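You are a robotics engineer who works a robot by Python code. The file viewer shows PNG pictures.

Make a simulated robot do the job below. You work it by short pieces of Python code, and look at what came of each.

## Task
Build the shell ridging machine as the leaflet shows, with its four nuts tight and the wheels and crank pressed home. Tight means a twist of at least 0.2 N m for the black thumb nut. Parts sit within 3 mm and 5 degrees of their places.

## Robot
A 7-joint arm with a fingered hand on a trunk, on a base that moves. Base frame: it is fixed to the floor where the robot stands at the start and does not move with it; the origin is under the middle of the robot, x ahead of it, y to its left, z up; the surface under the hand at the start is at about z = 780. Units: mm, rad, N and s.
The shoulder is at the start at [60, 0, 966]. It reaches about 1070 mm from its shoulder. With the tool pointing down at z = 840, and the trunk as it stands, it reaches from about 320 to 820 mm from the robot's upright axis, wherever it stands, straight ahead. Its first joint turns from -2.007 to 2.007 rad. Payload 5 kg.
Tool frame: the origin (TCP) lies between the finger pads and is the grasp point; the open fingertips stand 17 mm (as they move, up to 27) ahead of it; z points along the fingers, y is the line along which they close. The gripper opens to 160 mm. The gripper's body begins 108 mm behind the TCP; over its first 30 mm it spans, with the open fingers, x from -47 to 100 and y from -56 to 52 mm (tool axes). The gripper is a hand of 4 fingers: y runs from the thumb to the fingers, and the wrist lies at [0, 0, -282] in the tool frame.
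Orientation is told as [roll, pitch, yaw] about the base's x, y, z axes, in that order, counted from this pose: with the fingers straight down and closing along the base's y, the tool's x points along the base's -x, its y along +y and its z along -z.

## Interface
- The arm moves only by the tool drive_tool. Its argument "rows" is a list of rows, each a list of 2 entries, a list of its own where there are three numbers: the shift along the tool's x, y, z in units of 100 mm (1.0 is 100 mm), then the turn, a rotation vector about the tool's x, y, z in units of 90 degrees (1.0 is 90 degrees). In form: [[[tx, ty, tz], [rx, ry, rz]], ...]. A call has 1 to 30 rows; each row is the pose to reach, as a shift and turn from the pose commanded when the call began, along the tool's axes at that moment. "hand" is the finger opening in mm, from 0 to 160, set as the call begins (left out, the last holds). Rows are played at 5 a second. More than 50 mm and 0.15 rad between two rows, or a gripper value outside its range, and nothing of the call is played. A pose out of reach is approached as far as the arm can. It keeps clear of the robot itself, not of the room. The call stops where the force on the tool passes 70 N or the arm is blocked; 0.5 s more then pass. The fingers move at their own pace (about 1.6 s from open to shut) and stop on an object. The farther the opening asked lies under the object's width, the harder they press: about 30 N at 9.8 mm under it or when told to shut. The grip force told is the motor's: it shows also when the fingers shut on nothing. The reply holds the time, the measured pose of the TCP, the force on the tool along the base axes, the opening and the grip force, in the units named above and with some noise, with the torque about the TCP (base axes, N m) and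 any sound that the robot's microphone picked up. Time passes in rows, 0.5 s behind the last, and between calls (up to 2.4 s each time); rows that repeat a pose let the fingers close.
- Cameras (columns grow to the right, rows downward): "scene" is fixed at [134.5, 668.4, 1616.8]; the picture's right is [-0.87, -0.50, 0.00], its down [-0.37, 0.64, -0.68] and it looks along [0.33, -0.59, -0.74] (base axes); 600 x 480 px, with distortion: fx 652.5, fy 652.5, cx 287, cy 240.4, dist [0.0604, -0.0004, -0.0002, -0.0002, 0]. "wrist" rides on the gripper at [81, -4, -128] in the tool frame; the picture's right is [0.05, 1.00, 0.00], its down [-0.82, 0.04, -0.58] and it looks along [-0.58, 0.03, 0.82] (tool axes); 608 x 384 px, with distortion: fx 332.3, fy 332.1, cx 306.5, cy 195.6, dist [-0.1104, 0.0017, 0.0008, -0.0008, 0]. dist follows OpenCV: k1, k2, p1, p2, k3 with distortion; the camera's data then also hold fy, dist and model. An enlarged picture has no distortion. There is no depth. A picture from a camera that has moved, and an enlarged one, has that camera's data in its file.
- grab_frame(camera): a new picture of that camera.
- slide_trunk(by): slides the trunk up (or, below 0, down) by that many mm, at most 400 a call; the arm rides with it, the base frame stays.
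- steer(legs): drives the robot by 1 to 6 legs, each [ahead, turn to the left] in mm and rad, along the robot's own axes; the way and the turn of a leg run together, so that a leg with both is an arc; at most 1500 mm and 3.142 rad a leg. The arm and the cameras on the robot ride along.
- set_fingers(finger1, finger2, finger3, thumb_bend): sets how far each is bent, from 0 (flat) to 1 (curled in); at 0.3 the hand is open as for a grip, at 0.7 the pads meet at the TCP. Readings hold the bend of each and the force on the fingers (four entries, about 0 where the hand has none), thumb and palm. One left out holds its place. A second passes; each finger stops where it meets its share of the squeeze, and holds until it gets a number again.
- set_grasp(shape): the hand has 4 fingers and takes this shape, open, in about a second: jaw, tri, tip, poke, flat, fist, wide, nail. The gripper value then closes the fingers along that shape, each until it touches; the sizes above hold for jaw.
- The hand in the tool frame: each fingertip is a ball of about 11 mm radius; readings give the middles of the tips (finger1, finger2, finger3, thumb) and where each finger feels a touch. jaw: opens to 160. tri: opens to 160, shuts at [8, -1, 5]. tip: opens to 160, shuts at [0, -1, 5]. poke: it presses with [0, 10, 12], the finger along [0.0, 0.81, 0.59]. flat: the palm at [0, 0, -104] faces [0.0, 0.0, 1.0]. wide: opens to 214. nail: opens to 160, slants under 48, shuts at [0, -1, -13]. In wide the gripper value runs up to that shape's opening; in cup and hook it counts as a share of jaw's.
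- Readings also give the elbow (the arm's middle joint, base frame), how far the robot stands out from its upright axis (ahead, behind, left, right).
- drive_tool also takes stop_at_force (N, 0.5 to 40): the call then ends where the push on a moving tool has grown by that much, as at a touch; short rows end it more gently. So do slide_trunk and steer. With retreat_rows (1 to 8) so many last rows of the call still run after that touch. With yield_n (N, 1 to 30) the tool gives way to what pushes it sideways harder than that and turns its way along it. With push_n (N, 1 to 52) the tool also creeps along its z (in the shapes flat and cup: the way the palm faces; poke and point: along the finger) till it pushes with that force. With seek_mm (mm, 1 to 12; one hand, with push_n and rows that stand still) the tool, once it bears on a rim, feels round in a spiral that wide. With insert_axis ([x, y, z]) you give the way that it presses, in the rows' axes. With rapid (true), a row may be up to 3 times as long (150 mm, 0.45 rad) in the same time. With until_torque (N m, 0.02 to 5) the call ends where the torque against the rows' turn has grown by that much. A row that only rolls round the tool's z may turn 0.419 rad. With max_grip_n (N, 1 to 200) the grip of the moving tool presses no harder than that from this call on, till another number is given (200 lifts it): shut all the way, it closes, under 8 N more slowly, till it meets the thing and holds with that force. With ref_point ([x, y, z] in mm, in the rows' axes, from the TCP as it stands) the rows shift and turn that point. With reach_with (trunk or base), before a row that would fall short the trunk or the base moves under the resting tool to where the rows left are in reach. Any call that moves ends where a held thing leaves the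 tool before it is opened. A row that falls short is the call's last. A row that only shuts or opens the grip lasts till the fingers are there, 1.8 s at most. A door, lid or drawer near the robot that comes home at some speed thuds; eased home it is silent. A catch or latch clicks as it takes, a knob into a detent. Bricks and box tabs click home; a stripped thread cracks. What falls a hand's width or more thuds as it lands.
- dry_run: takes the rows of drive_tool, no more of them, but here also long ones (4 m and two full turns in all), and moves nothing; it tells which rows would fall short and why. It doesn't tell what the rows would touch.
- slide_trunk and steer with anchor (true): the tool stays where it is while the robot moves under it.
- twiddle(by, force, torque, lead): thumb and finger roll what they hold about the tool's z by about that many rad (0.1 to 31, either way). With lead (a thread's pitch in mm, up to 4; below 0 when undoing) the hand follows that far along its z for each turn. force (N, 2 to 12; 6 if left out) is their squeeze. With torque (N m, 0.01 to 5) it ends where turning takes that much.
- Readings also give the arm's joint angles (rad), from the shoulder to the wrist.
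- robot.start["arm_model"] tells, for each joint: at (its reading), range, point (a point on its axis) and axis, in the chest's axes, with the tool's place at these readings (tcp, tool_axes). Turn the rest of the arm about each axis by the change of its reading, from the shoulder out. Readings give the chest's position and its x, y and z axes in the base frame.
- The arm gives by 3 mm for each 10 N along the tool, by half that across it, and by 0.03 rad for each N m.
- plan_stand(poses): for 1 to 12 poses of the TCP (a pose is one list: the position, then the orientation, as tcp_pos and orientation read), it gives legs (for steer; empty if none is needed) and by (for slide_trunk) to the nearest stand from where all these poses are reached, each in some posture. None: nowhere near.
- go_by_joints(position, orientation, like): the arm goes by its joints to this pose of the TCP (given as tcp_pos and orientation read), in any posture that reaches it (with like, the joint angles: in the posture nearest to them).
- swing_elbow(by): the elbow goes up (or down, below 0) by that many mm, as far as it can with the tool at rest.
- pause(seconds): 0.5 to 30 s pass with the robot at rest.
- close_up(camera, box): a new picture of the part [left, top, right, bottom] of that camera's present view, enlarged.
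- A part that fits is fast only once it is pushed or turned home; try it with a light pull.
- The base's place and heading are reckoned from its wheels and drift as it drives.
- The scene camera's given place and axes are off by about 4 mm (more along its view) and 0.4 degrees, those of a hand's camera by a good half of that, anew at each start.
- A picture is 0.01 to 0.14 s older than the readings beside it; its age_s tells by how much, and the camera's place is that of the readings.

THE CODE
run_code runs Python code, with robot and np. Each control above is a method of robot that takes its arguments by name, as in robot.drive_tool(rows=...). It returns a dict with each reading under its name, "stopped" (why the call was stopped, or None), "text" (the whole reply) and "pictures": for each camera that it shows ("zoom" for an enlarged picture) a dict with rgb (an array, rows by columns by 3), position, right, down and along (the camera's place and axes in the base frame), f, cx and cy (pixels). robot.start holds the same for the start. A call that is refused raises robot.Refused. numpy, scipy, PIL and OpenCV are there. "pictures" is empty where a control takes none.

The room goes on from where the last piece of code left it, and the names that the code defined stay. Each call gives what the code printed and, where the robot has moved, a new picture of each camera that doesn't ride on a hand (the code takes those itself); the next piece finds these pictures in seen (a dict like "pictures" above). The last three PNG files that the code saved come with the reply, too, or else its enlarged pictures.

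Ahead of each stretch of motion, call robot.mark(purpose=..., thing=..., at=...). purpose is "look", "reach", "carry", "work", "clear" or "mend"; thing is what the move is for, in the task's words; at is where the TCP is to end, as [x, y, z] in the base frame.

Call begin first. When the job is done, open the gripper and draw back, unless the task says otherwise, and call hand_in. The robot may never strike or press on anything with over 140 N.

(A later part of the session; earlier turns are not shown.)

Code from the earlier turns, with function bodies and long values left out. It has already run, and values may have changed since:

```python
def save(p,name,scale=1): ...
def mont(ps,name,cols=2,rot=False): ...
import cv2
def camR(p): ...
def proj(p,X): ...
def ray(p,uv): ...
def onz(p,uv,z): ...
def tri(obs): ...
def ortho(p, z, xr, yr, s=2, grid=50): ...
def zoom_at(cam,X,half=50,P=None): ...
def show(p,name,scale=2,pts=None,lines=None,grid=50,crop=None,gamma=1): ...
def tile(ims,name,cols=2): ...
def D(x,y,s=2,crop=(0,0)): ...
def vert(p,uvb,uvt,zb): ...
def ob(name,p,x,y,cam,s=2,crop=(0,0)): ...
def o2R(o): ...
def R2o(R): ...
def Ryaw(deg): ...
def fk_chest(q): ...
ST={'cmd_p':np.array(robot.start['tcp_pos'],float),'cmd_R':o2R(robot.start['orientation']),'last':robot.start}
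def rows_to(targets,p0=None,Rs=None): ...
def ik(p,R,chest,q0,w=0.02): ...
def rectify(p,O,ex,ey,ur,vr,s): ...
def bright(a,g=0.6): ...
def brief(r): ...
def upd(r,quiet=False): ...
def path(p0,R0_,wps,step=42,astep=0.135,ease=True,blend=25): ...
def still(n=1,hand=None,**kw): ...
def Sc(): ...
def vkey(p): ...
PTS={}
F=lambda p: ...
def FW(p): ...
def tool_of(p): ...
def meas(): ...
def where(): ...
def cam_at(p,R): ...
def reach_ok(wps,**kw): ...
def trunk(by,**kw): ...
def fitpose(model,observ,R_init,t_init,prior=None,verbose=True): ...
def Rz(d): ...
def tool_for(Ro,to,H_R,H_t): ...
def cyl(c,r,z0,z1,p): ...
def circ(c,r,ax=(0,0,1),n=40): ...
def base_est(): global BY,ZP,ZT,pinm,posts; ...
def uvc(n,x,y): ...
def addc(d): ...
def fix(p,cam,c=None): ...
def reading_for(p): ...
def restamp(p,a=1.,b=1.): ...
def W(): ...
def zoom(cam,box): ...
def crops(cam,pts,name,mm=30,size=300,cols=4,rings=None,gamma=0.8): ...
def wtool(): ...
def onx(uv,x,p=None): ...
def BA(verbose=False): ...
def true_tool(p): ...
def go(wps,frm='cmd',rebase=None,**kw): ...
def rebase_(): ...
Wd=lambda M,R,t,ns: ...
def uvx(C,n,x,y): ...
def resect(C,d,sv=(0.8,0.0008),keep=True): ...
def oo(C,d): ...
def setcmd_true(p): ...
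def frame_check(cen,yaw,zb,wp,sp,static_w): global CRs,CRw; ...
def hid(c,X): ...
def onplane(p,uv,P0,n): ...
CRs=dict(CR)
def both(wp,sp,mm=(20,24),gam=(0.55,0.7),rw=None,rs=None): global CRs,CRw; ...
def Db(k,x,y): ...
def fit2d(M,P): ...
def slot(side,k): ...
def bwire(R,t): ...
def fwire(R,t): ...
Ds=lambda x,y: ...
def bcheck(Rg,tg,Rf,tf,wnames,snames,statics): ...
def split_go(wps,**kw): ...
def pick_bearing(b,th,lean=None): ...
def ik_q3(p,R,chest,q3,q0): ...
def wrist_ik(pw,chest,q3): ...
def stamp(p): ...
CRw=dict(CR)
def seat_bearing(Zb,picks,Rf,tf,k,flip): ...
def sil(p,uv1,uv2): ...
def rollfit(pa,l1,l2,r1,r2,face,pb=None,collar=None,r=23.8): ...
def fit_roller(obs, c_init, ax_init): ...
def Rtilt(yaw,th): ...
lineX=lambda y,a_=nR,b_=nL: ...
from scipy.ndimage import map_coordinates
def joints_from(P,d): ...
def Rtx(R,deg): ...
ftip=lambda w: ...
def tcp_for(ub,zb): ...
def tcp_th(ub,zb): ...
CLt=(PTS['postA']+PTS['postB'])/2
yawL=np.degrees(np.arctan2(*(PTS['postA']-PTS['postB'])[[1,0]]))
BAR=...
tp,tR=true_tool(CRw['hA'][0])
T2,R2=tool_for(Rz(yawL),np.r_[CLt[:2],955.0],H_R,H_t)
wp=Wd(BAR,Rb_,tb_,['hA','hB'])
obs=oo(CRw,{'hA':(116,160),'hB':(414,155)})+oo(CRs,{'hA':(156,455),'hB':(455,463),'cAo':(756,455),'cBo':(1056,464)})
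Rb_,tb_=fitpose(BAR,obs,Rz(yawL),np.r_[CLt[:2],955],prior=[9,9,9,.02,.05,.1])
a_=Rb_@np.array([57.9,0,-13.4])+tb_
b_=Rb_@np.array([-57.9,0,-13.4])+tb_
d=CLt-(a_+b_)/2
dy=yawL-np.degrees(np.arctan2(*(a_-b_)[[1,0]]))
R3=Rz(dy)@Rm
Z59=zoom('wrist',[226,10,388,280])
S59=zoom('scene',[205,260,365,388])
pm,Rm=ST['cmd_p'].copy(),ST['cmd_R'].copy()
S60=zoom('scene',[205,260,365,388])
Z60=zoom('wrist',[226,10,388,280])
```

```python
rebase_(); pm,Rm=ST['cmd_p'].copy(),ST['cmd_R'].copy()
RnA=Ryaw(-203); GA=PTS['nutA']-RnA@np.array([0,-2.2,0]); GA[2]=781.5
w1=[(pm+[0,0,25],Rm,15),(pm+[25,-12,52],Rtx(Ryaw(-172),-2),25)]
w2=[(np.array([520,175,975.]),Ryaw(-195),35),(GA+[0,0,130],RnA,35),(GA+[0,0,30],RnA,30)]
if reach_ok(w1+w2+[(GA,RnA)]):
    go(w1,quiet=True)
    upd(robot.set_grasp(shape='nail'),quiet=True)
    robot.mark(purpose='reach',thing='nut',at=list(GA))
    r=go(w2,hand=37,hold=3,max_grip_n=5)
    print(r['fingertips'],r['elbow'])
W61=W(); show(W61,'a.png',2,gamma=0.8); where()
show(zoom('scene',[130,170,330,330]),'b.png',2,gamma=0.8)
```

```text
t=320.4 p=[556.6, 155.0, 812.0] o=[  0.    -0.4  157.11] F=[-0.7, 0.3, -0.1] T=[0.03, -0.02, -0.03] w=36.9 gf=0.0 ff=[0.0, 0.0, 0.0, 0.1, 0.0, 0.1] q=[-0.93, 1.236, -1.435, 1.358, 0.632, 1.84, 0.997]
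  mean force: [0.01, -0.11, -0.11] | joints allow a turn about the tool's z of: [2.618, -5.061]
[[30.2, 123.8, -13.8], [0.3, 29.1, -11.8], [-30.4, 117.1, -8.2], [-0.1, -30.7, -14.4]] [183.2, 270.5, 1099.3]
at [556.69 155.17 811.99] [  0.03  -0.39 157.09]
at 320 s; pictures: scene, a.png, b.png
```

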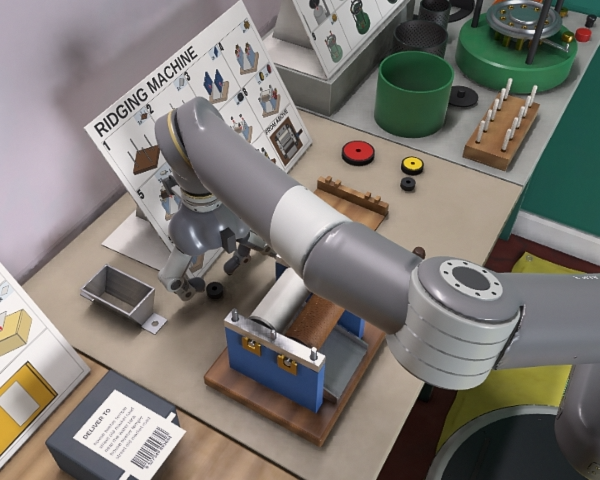

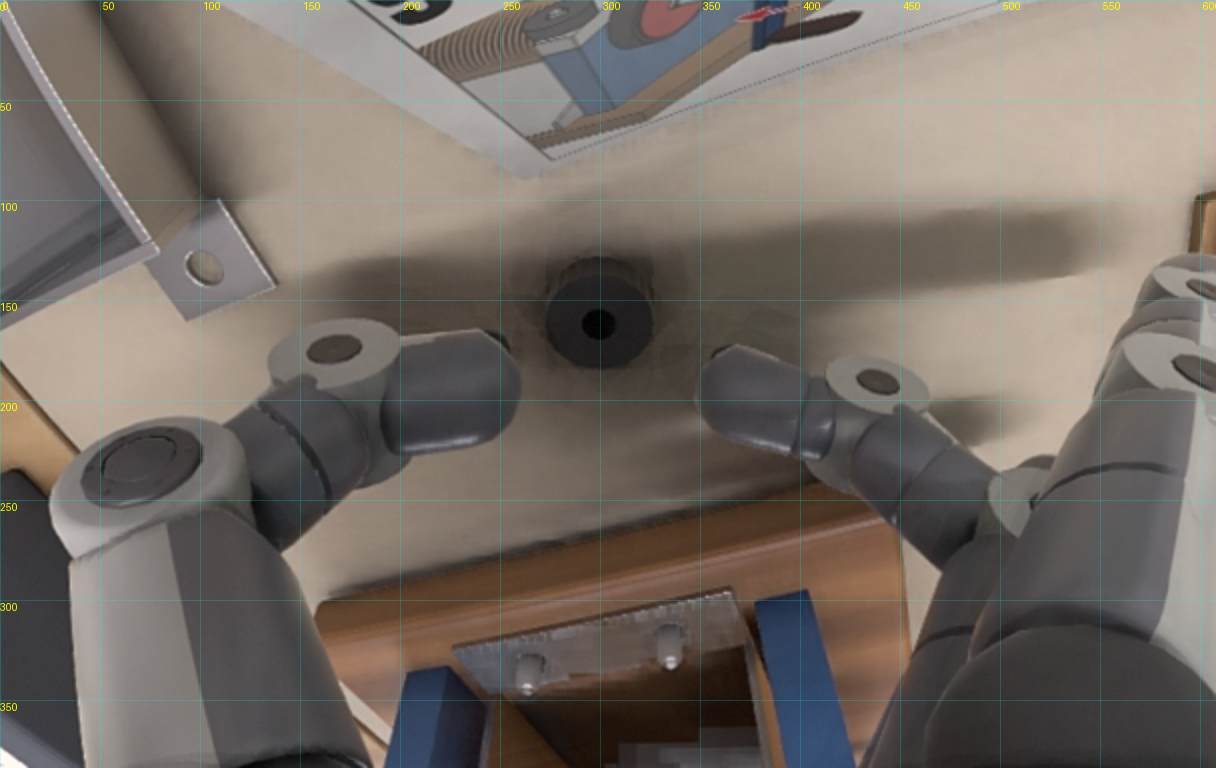

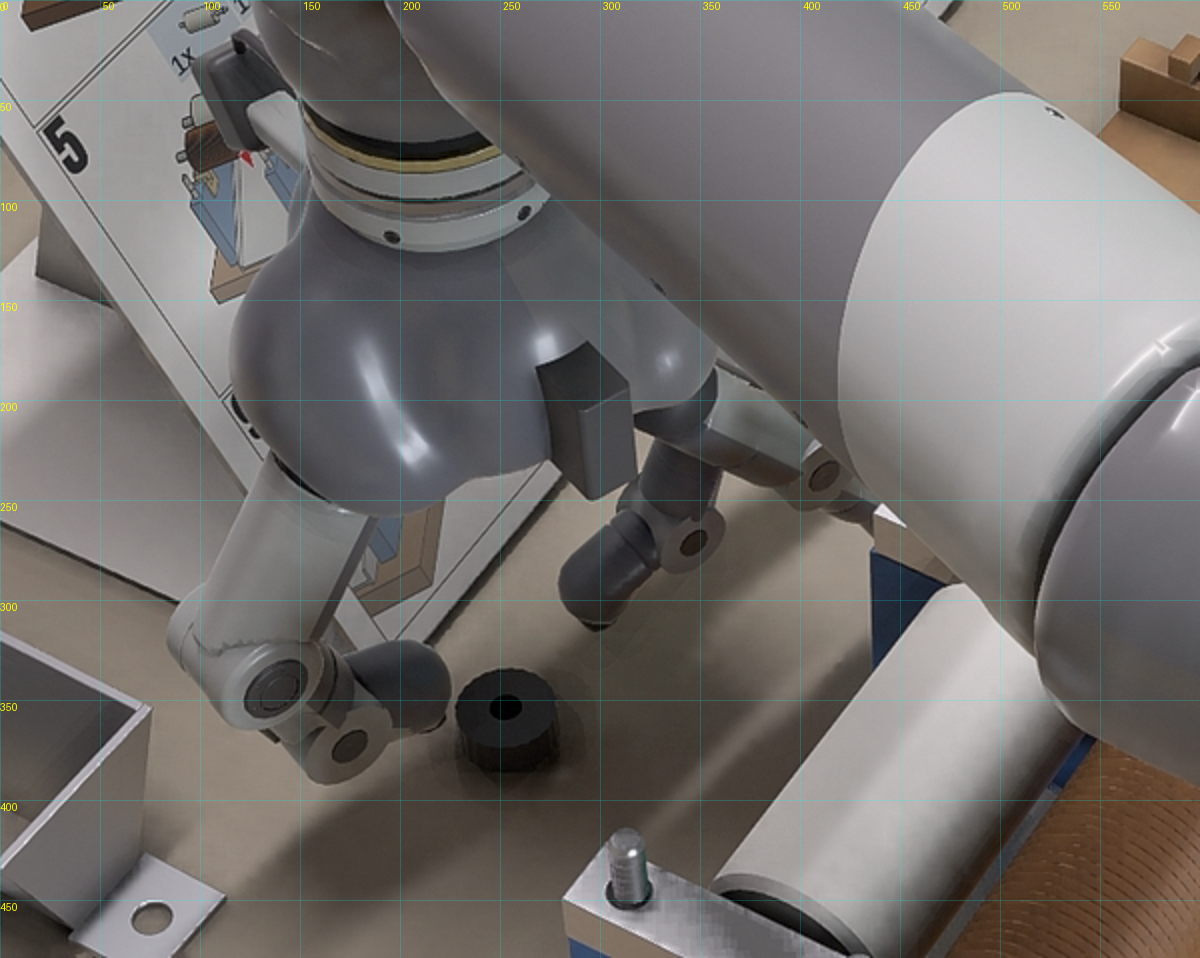

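```python
Z61=zoom('wrist',[260,120,340,200]); show(Z61,'a.png',1,gamma=0.5)
def find_hole(z,guess,zt,r=4.3):
    """centre of a dark hole in a nut's top: threshold around the guess, on the plane z=zt"""
    p=FW(z); g=np.asarray(z['rgb']).astype(float).mean(2)
    xs=np.arange(-9,9.01,0.1); X,Y=np.meshgrid(xs,xs); P=np.c_[X.ravel()+guess[0],Y.ravel()+guess[1],np.full(X.size,zt)]
    uv=proj(p,P); im=map_coordinates(g,[uv[:,1],uv[:,0]],order=1,mode='nearest').reshape(X.shape)
    im=cv2.GaussianBlur(im.astype(np.float32),(0,0),1.5)
    gy,gx=np.gradient(im); best=None; th=np.linspace(0,2*np.pi,60,endpoint=False)
    for rr in np.arange(3.6,4.8,0.1):
        k=np.zeros((101,101),np.float32); kx=k.copy(); ky=k.copy()
        for t in th:
            i,j=int(round(50+10*rr*np.sin(t))),int(round(50+10*rr*np.cos(t))); kx[i,j]+=np.cos(t); ky[i,j]+=np.sin(t)
        s=cv2.filter2D(gx.astype(np.float32),-1,kx)+cv2.filter2D(gy.astype(np.float32),-1,ky); s=s[45:-45,45:-45]
        i,j=np.unravel_index(np.argmax(s),s.shape)
        if best is None or s[i,j]>best[0]: best=(s[i,j],rr,xs[j+45],xs[i+45])
    return np.array([guess[0]+best[2],guess[1]+best[3],zt]),best[1],best[0]
X,rr,sc_=find_hole(Z61,PTS['nutA'],795.4); print(X,rr,sc_,onz(FW(W61),D(599,324),795.4))
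tp,tR=true_tool(Z61); print(tR.T@(X-tp))
tgt=X-RnA@np.array([0,-1.3,0]); tgt[2]=785
r=go([(tgt+[0,0,12],RnA,10),(tgt,RnA,6)],ease=False,quiet=True)
r=still(4,push_n=3); where()
W62=W(); show(W62,'b.png',2,gamma=0.6)
```

```text
[557.19 158.25 795.4 ] 4.4 293.61316 [557.53 158.27 795.4 ]
[-0.63 -3.05 16.59]
t=322.8 p=[556.7, 157.6, 779.5] o=[  0.4    0.11 157.05] F=[0.2, 0.9, 0.6] T=[-0.02, 0.01, -0.01] w=36.9 gf=0.1 ff=[0.1, 0.0, 0.0, 0.1, 0.0, 0.0] q=[-0.942, 1.278, -1.417, 1.382, 0.691, 1.784, 1.014]
  mean force: [0.1, 0.1, 0.08] | joints allow a turn about the tool's z of: [2.618, -5.061]
at [556.87 157.41 779.52] [  0.41   0.11 157.08]
at 323 s; pictures: scene, a.png, b.png
```

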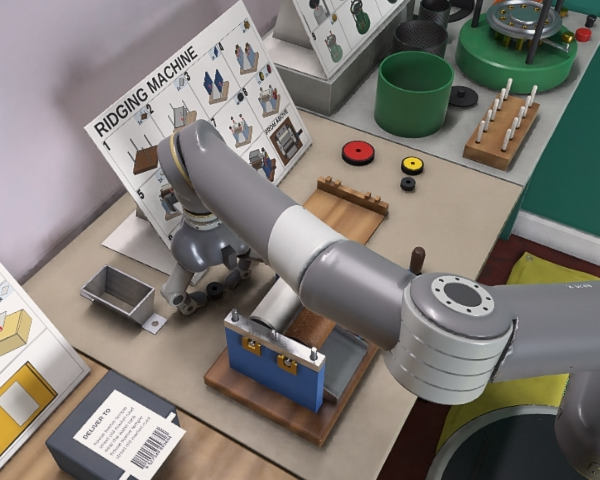

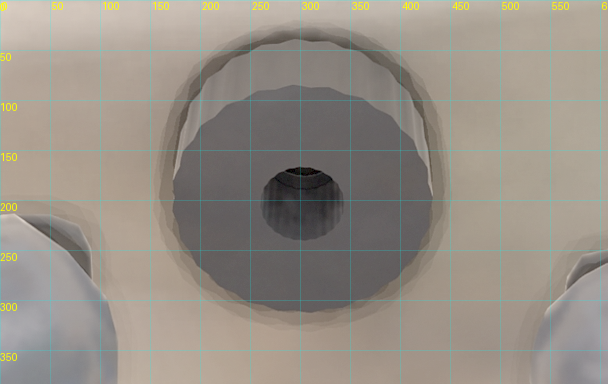

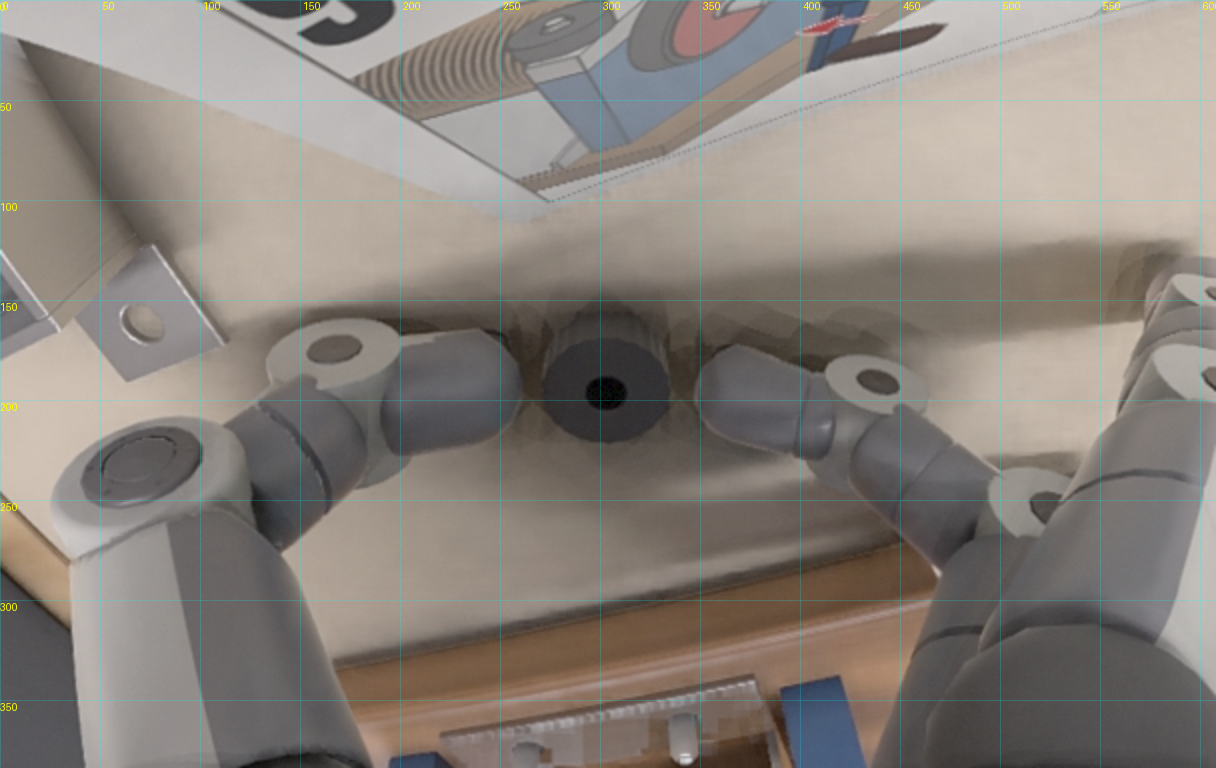

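```python
r=still(3,push_n=3); where()
r=still(5,hand=0,max_grip_n=5,push_n=3); print(r['fingertips']); rebase_()
Z63=zoom('wrist',[226,130,388,260]); show(Z63,'a.png',2,gamma=0.6); where()
show(zoom('scene',[180,260,250,316]),'b.png',1.5,gamma=0.6)
```

```text
t=323.9 p=[557.8, 157.3, 778.6] o=[  0.23   0.11 156.99] F=[-0.6, 0.1, 3.1] T=[0.04, -0.01, 0.04] w=37.1 gf=0.0 ff=[0.0, 0.9, 0.1, 0.1, 1.9, 0.1] q=[-0.941, 1.279, -1.415, 1.381, 0.696, 1.782, 1.014]
  mean force: [0.03, 0.11, 2.51] | touch: [-, [-0.3, 22.7, -0.6], -, [0.4, -31.7, -2.0]] | joints allow a turn about the tool's z of: [2.618, -5.061]
at [557.5  157.15 778.51] [  0.28   0.1  157.07]
t=325.4 p=[557.6, 155.4, 778.6] o=[  0.69   0.17 156.88] F=[-1.9, -1.3, 5.3] T=[-0.35, 0.14, -0.04] w=22.9 gf=5.3 ff=[1.9, 3.3, 1.8, 0.0, 3.9, 0.0] q=[-0.941, 1.281, -1.415, 1.379, 0.688, 1.782, 1.018]
  mean force: [0.14, 0.1, 2.76] | touch: [[29.1, 118.3, -0.1], [-1.0, 9.9, -12.6], [-30.2, 118.5, -0.3], [0.5, -16.6, -11.9]] | joints allow a turn about the tool's z of: [2.618, -5.061]
[[30.4, 117.7, -9.6], [0.5, 20.1, -11.5], [-29.9, 118.0, -8.9], [0.2, -26.3, -12.9]]
at [557.54 155.28 778.49] [  0.75   0.13 156.98]
at 325 s; pictures: scene, a.png, b.png
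```

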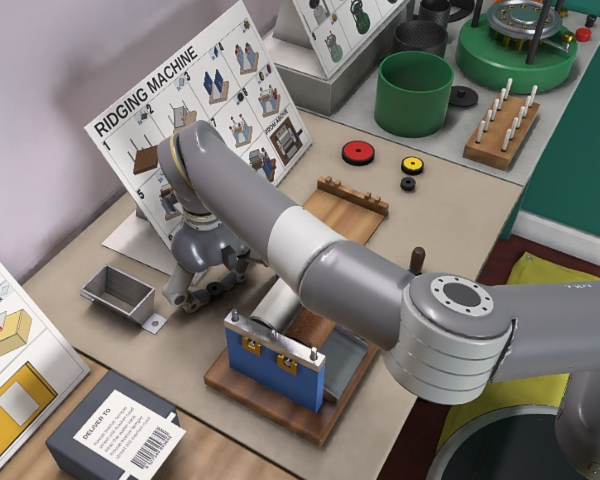

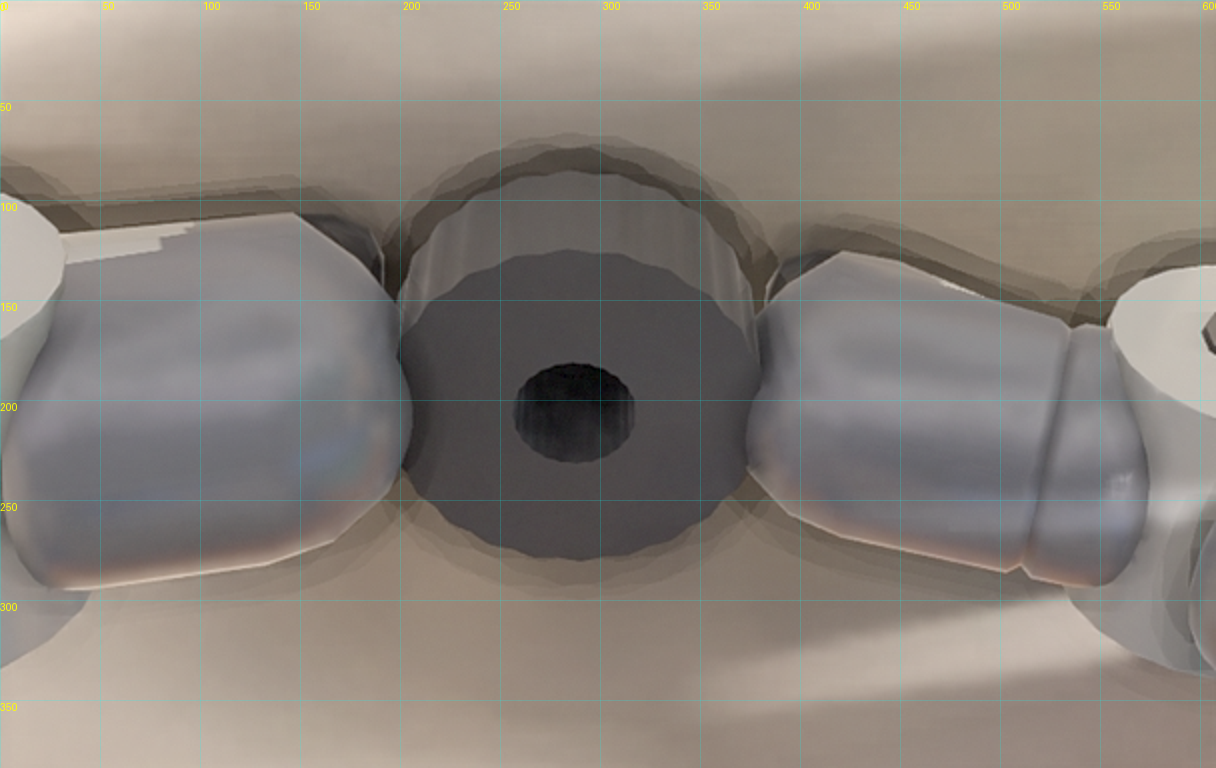

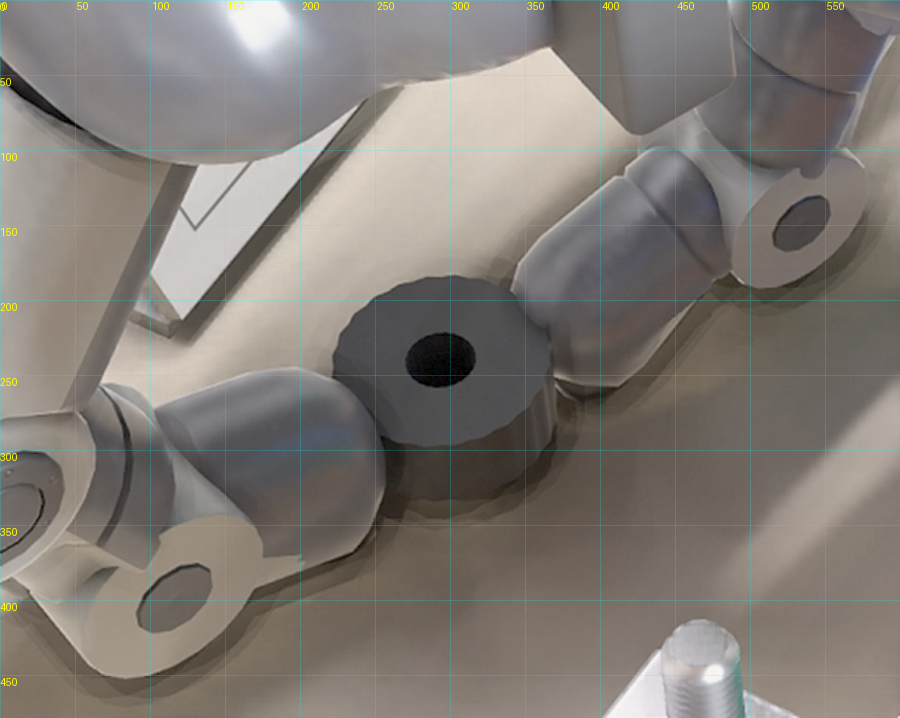

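```python
def nut_in_hand(z,uv,zt=-15.6):
    tp,tR=true_tool(z); X=onplane(FW(z),uv,tp+tR[:,2]*zt,tR[:,2]); return tR.T@(X-tp)
Hn=nut_in_hand(Z63,D(574,412)); print(Hn)
R1=Ryaw(-195); T1=np.r_[PTS['postD'][:2],943+14.3]-R1@Hn; print(T1)
robot.mark(purpose='carry',thing='nut',at=[T1[0],T1[1],934.0])
pm=ST['cmd_p'].copy()
r=go([(pm+[0,0,20],RnA,8)],ease=False,quiet=True); rebase_(); pm=ST['cmd_p'].copy()
r=split_go([(pm+[-6,0,90],RnA,30),(np.array([515,148,950.]),Ryaw(-199),30),(T1+[12,2,9],R1,24),(T1,R1,8)],hold=3)
print(r['fingertips'])
Z64=zoom('wrist',[226,130,388,260]); show(Z64,'a.png',2,gamma=0.6); where()
W64=W(); show(W64,'c.png',2,gamma=0.8)
S64=zoom('scene',[245,205,325,269]); show(S64,'b.png',2,gamma=0.6)
```

```text
[ -0.56  -1.84 -15.6 ]
[439.38 133.38 941.7 ]
t=329.6 p=[439.0, 131.6, 941.0] o=[ -0.29   0.   165.18] F=[-0.2, 0.3, 0.2] T=[0.02, -0.01, 0.01] w=22.5 gf=5.0 ff=[0.0, 3.6, 0.0, 0.1, 3.5, 0.0] q=[-1.229, 0.906, -1.599, 1.682, 0.326, 1.845, 0.799]
  mean force: [-0.28, 0.15, -0.05] | touch: [-, [-0.6, 12.0, -11.6], -, [1.4, -15.1, -13.7]] | joints allow a turn about the tool's z of: [3.142, -4.538]
[[29.3, 101.2, 1.8], [0.5, 20.1, -11.5], [-30.0, 100.0, 2.4], [0.1, -24.8, -14.1]]
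at [439.1  131.79 941.45] [ -0.23  -0.04 165.18]
at 330 s; pictures: scene, a.png, c.png, b.png
```

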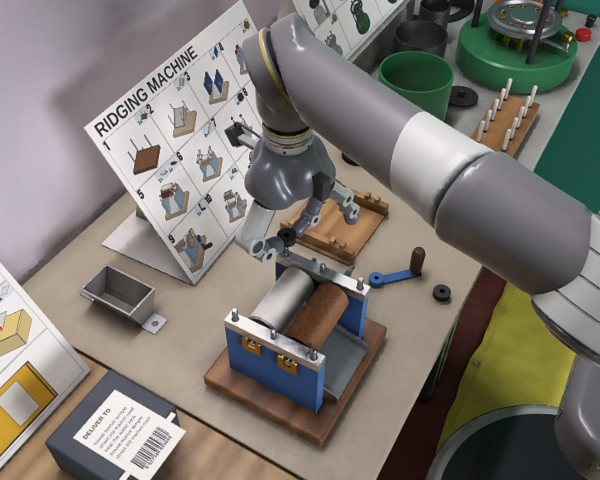

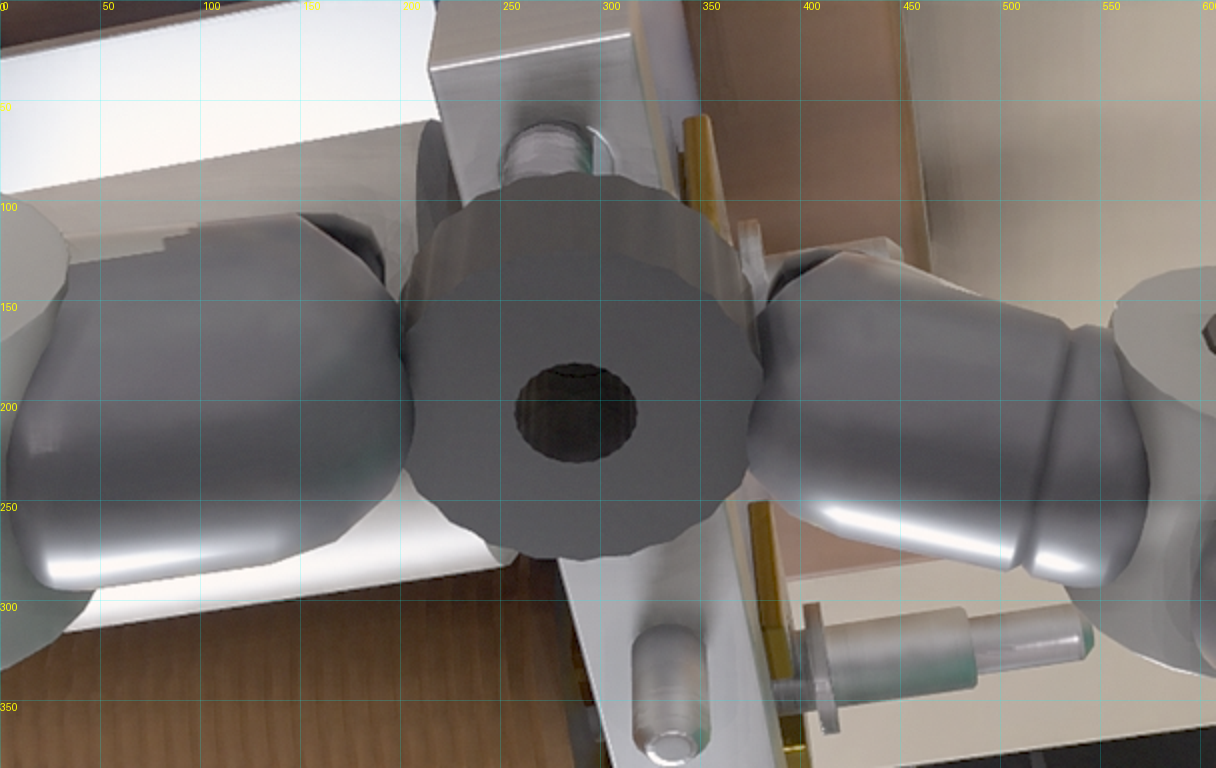

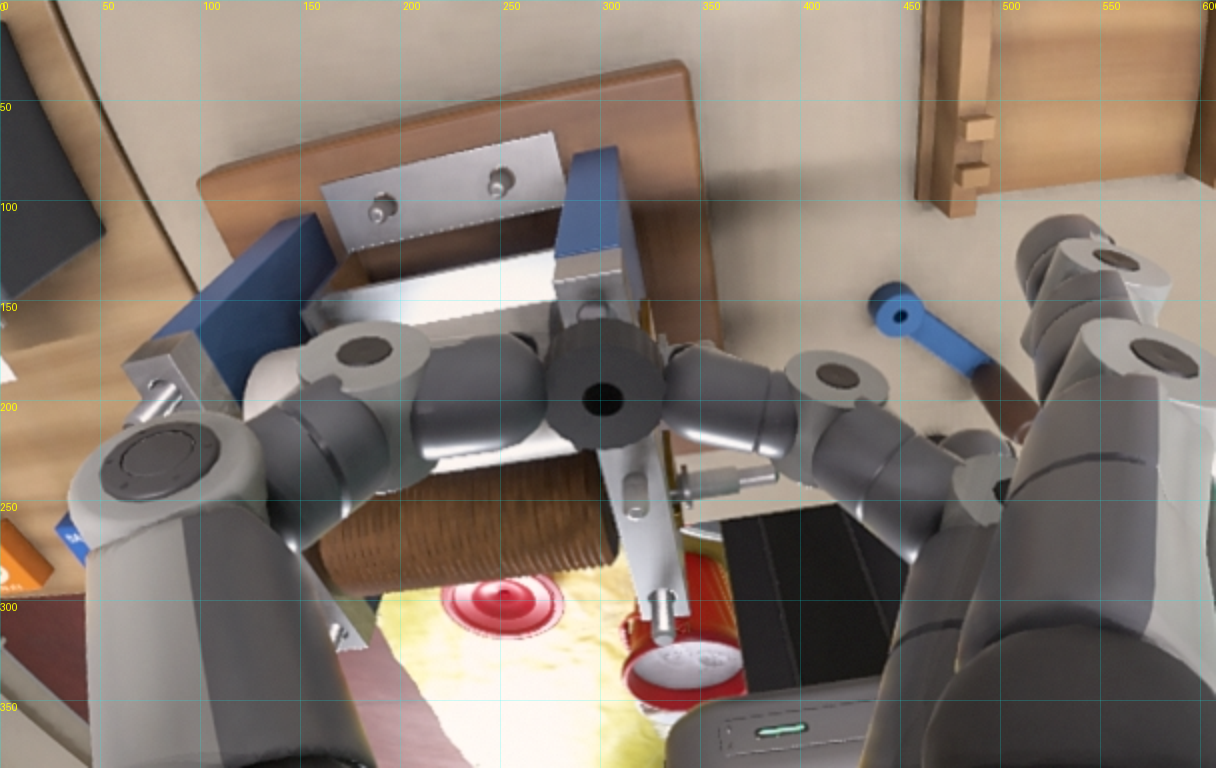

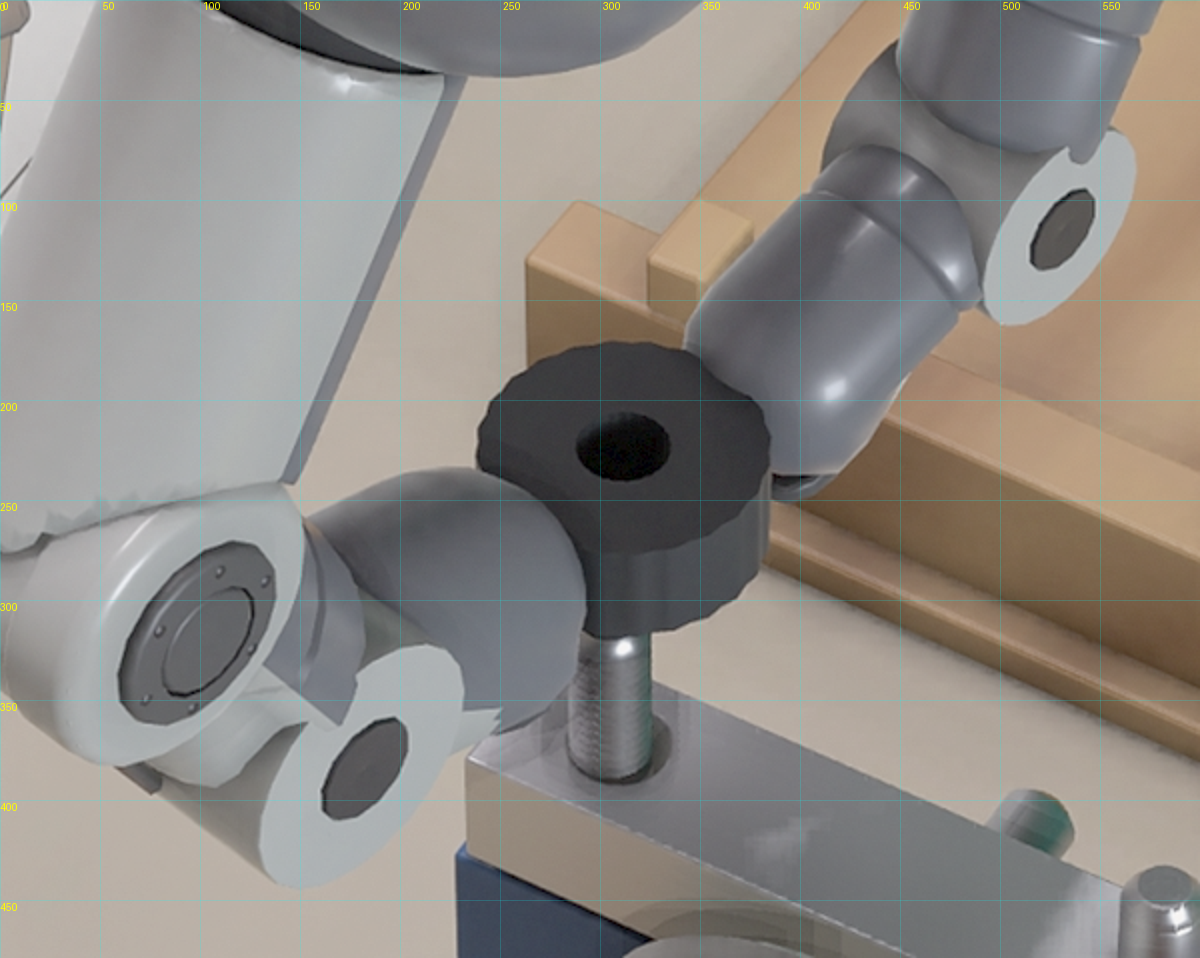

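```python
Xs=onz(F(S64),D(623,446),957.3); print(Xs)
pinR=np.array([380.6,136.3,933.6])
both({'postC':PTS['postC'],'pin2':PTS['pin2'],'pinR':pinR,'nut':Xs},{'nut':Xs,'pinR':pinR,'postC':PTS['postC'],'postB':PTS['postB']},gam=(0.55,0.55))
```

```text
[440.18 130.99 957.3 ]
at 330 s; pictures: c.png
```

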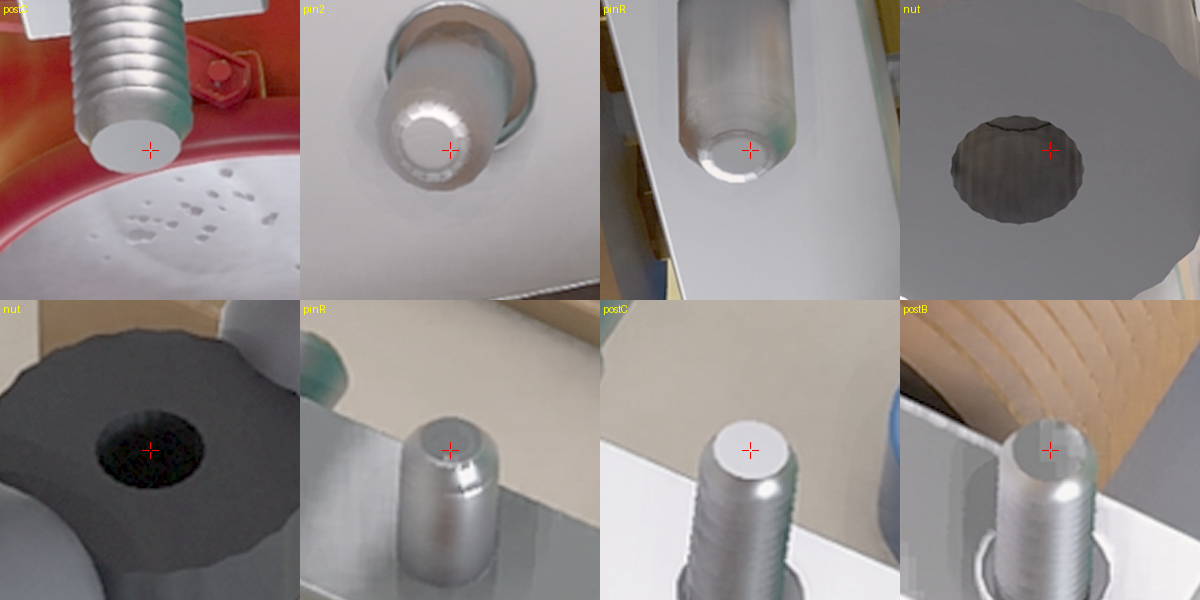

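```python
resect(CRw,{'postC':(135,146),'pin2':(431,143)},keep=False)
T=lambda n,a,b: tri([(FW(CRw[n][0]),uvx(CRw,n,*a)),(F(CRs[n][0]),uvx(CRs,n,*b))])
print('pinR',T('pinR',(738,153),(447,440))); PTS['pinR']=T('pinR',(738,153),(447,440))[0]
X,res=T('nut',(1017,170),(150,449)); print('nut',X,res); tp,tR=true_tool(CRw['nut'][0]); print(tp,tR.T@(X-tp),PTS['postD']-X)
```

```text
view [1.02 0.34 0.31] [ 0.01 -0.02 -0.01] res [-0.05  0.01  0.11  0.01]
pinR (array([380.91, 136.1 , 934.55]), array([0.11, 0.11]))
nut [439.5  132.25 958.92] [0.04 0.04]
[438.42 130.85 941.4 ] [  0.67  -1.69 -17.52] [ -0.19   3.04 -20.24]
at 330 s; pictures: none, as the robot has not moved
```

```python
Hn=tR.T@(X-tp); ST['cmd_p'],ST['cmd_R']=tp,tR
R1=Ryaw(-194.8); T2=np.r_[PTS['postD'][:2],954.5]-R1@Hn
r=go([(T2,R1,2.5)],ease=False,hold=1)
def nutview(post,zt,lm):
    Xs=np.r_[PTS[post][:2],zt]
    both({**{k:PTS[k] for k in lm},'nut':Xs},{'nut':Xs},gam=(0.55,0.55))
nutview('postD',954.5,['postC','pin2','pinR'])
```

```text
t=330.7 p=[438.5, 133.9, 938.3] o=[ -0.29   0.   165.18] F=[0.2, -0.1, -0.1] T=[0.01, -0.03, 0.01] w=22.5 gf=4.8 ff=[0.0, 3.6, 0.0, 0.0, 3.6, 0.0] q=[-1.232, 0.913, -1.595, 1.686, 0.337, 1.84, 0.803]
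  touch: [-, [-0.7, 12.6, -12.0], -, [1.6, -15.4, -14.1]] | joints allow a turn about the tool's z of: [3.142, -4.538]
at 331 s; pictures: scene, c.png
```

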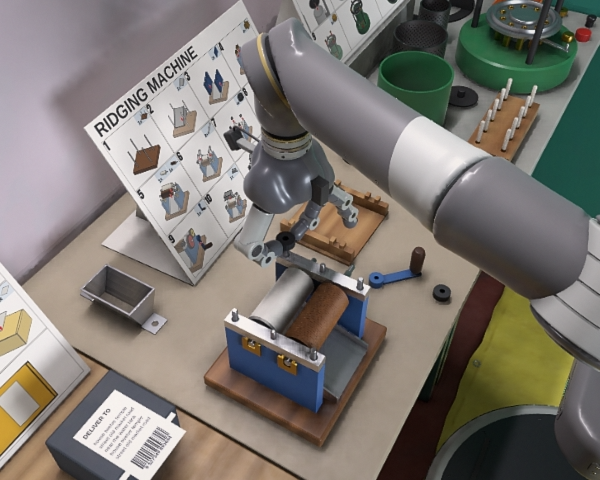

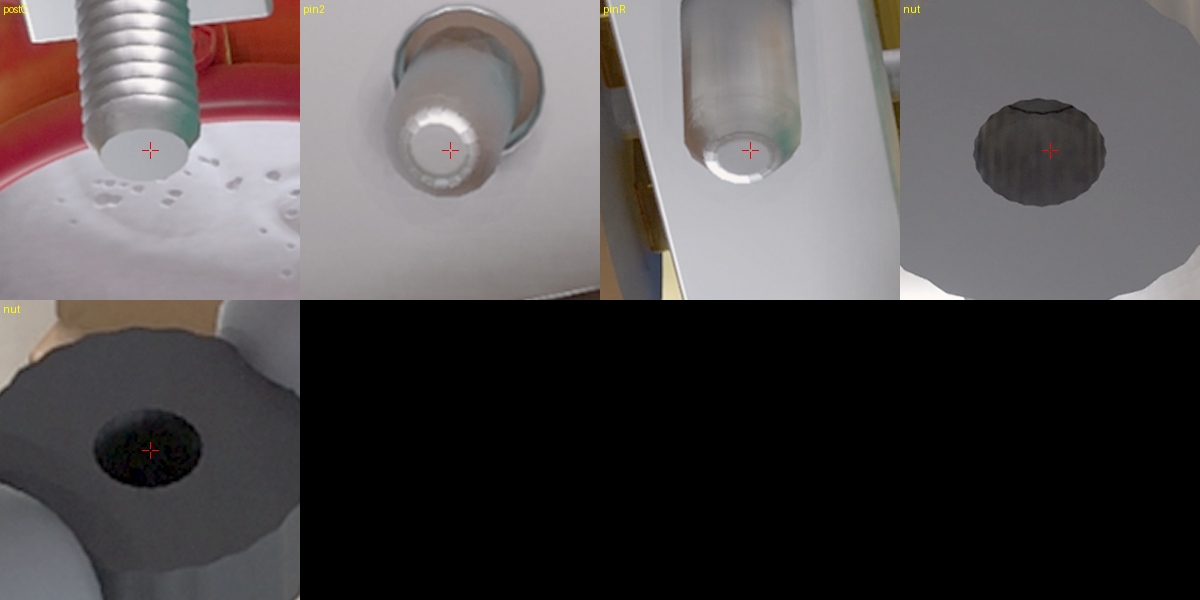

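```python
pm,Rm=ST['cmd_p'].copy(),ST['cmd_R'].copy()
r=go([(pm+[0,0.1,-13],Rm,2)],ease=False,stop_at_force=2.2); where()
S65=zoom('scene',[245,205,325,269]); show(S65,'b.png',2,gamma=0.6)
Z65=zoom('wrist',[226,130,388,260]); show(Z65,'a.png',1,gamma=0.6)
```

```text
t=332.5 p=[439.0, 135.1, 924.0] o=[ -0.29   0.   165.18] F=[-0.6, -0.5, 0.2] T=[0.01, -0.01, -0.02] w=22.5 gf=4.8 ff=[0.0, 4.2, 0.0, 0.1, 3.3, 0.0] q=[-1.232, 0.93, -1.585, 1.705, 0.367, 1.815, 0.805]
  touch: [-, [-0.9, 11.7, -12.2], -, [0.8, -13.8, -13.5]] | joints allow a turn about the tool's z of: [3.142, -4.538]
at [438.91 135.39 924.03] [ -0.2   -0.03 165.26]
at 333 s; pictures: scene, b.png, a.png
```

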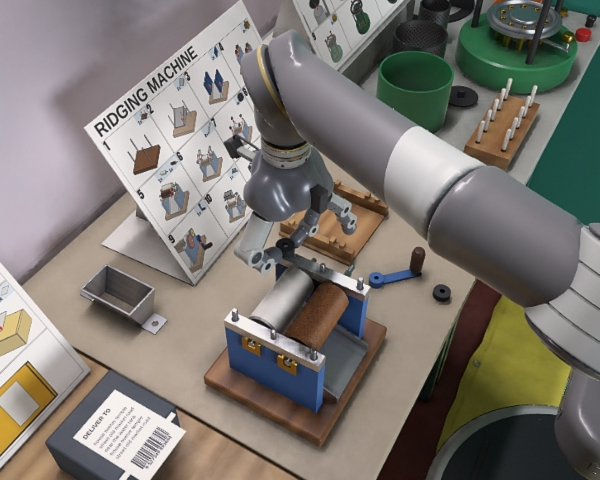

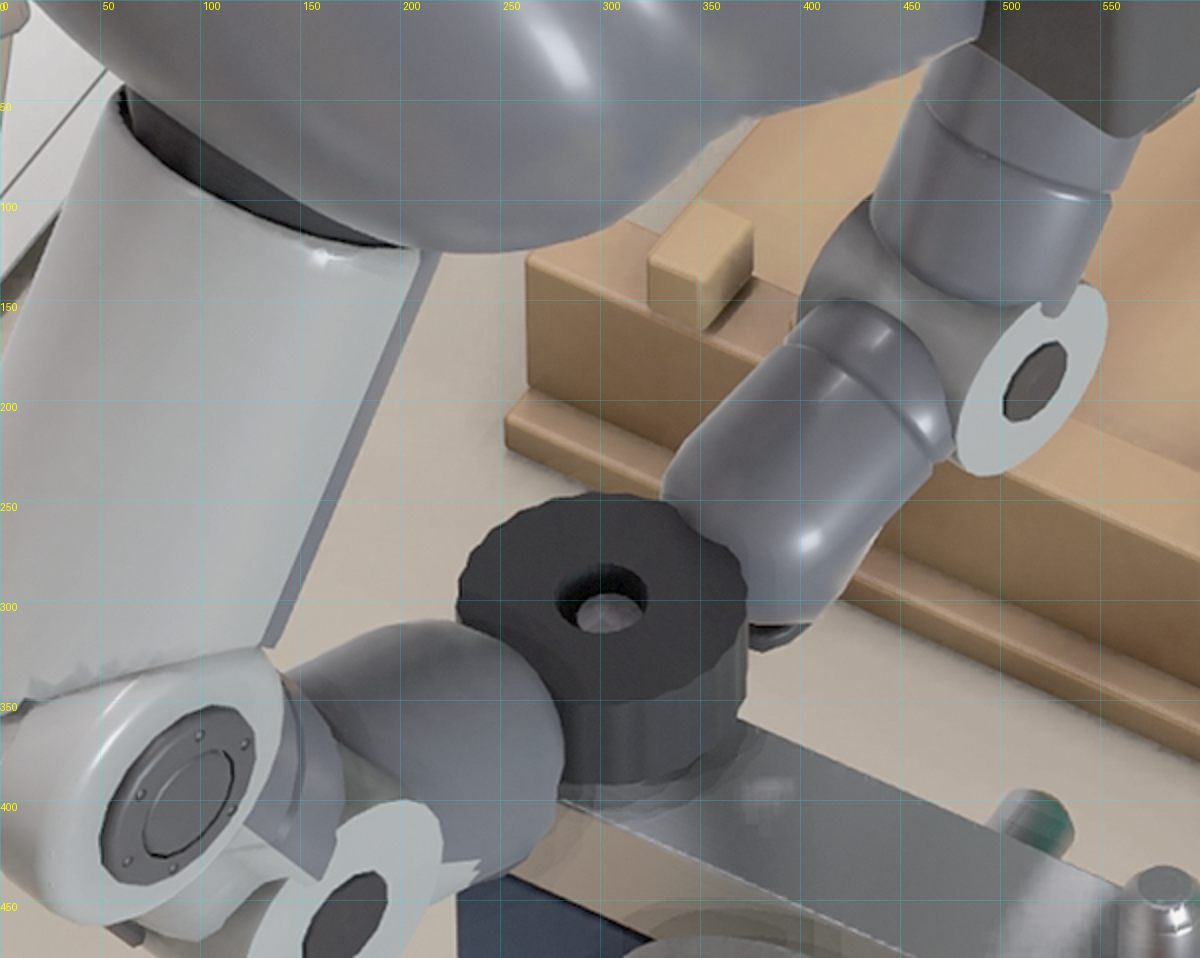

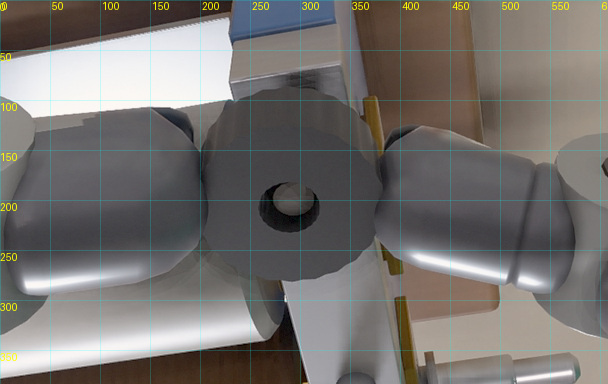

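```python
pm,Rm=ST['cmd_p'].copy(),ST['cmd_R'].copy()
r=go([(pm+[0,-0.6,-8],Rm,1.6)],ease=False,stop_at_force=2.2); where()
S65=zoom('scene',[245,205,325,269]); show(S65,'b.png',2,gamma=0.6)
Z66=zoom('wrist',[226,130,388,260]); show(Z66,'a.png',1,gamma=0.6)
```

```text
t=333.9 p=[438.5, 134.8, 921.0] o=[ -0.29   0.   165.18] F=[-0.3, 0.7, -0.5] T=[-0.01, 0.0, -0.02] w=22.2 gf=4.5 ff=[0.0, 4.0, 0.0, 0.0, 3.7, 0.1] q=[-1.232, 0.932, -1.583, 1.71, 0.372, 1.81, 0.805]
  STOPPED: stopped in row 5: the force on the tool changed by as much as was asked; the commanded pose now lies on the row's line, as far along as the tool got
  touch: [-, [-0.8, 11.8, -11.7], -, [1.5, -13.5, -14.8]] | joints allow a turn about the tool's z of: [3.142, -4.538] | stopped in row 5: the force on the tool changed by as much as was asked; the commanded pose now lies on the row's line, as far along as the tool got
at [438.56 134.89 921.18] [ -0.25  -0.08 165.21]
at 334 s; pictures: scene, b.png, a.png
```

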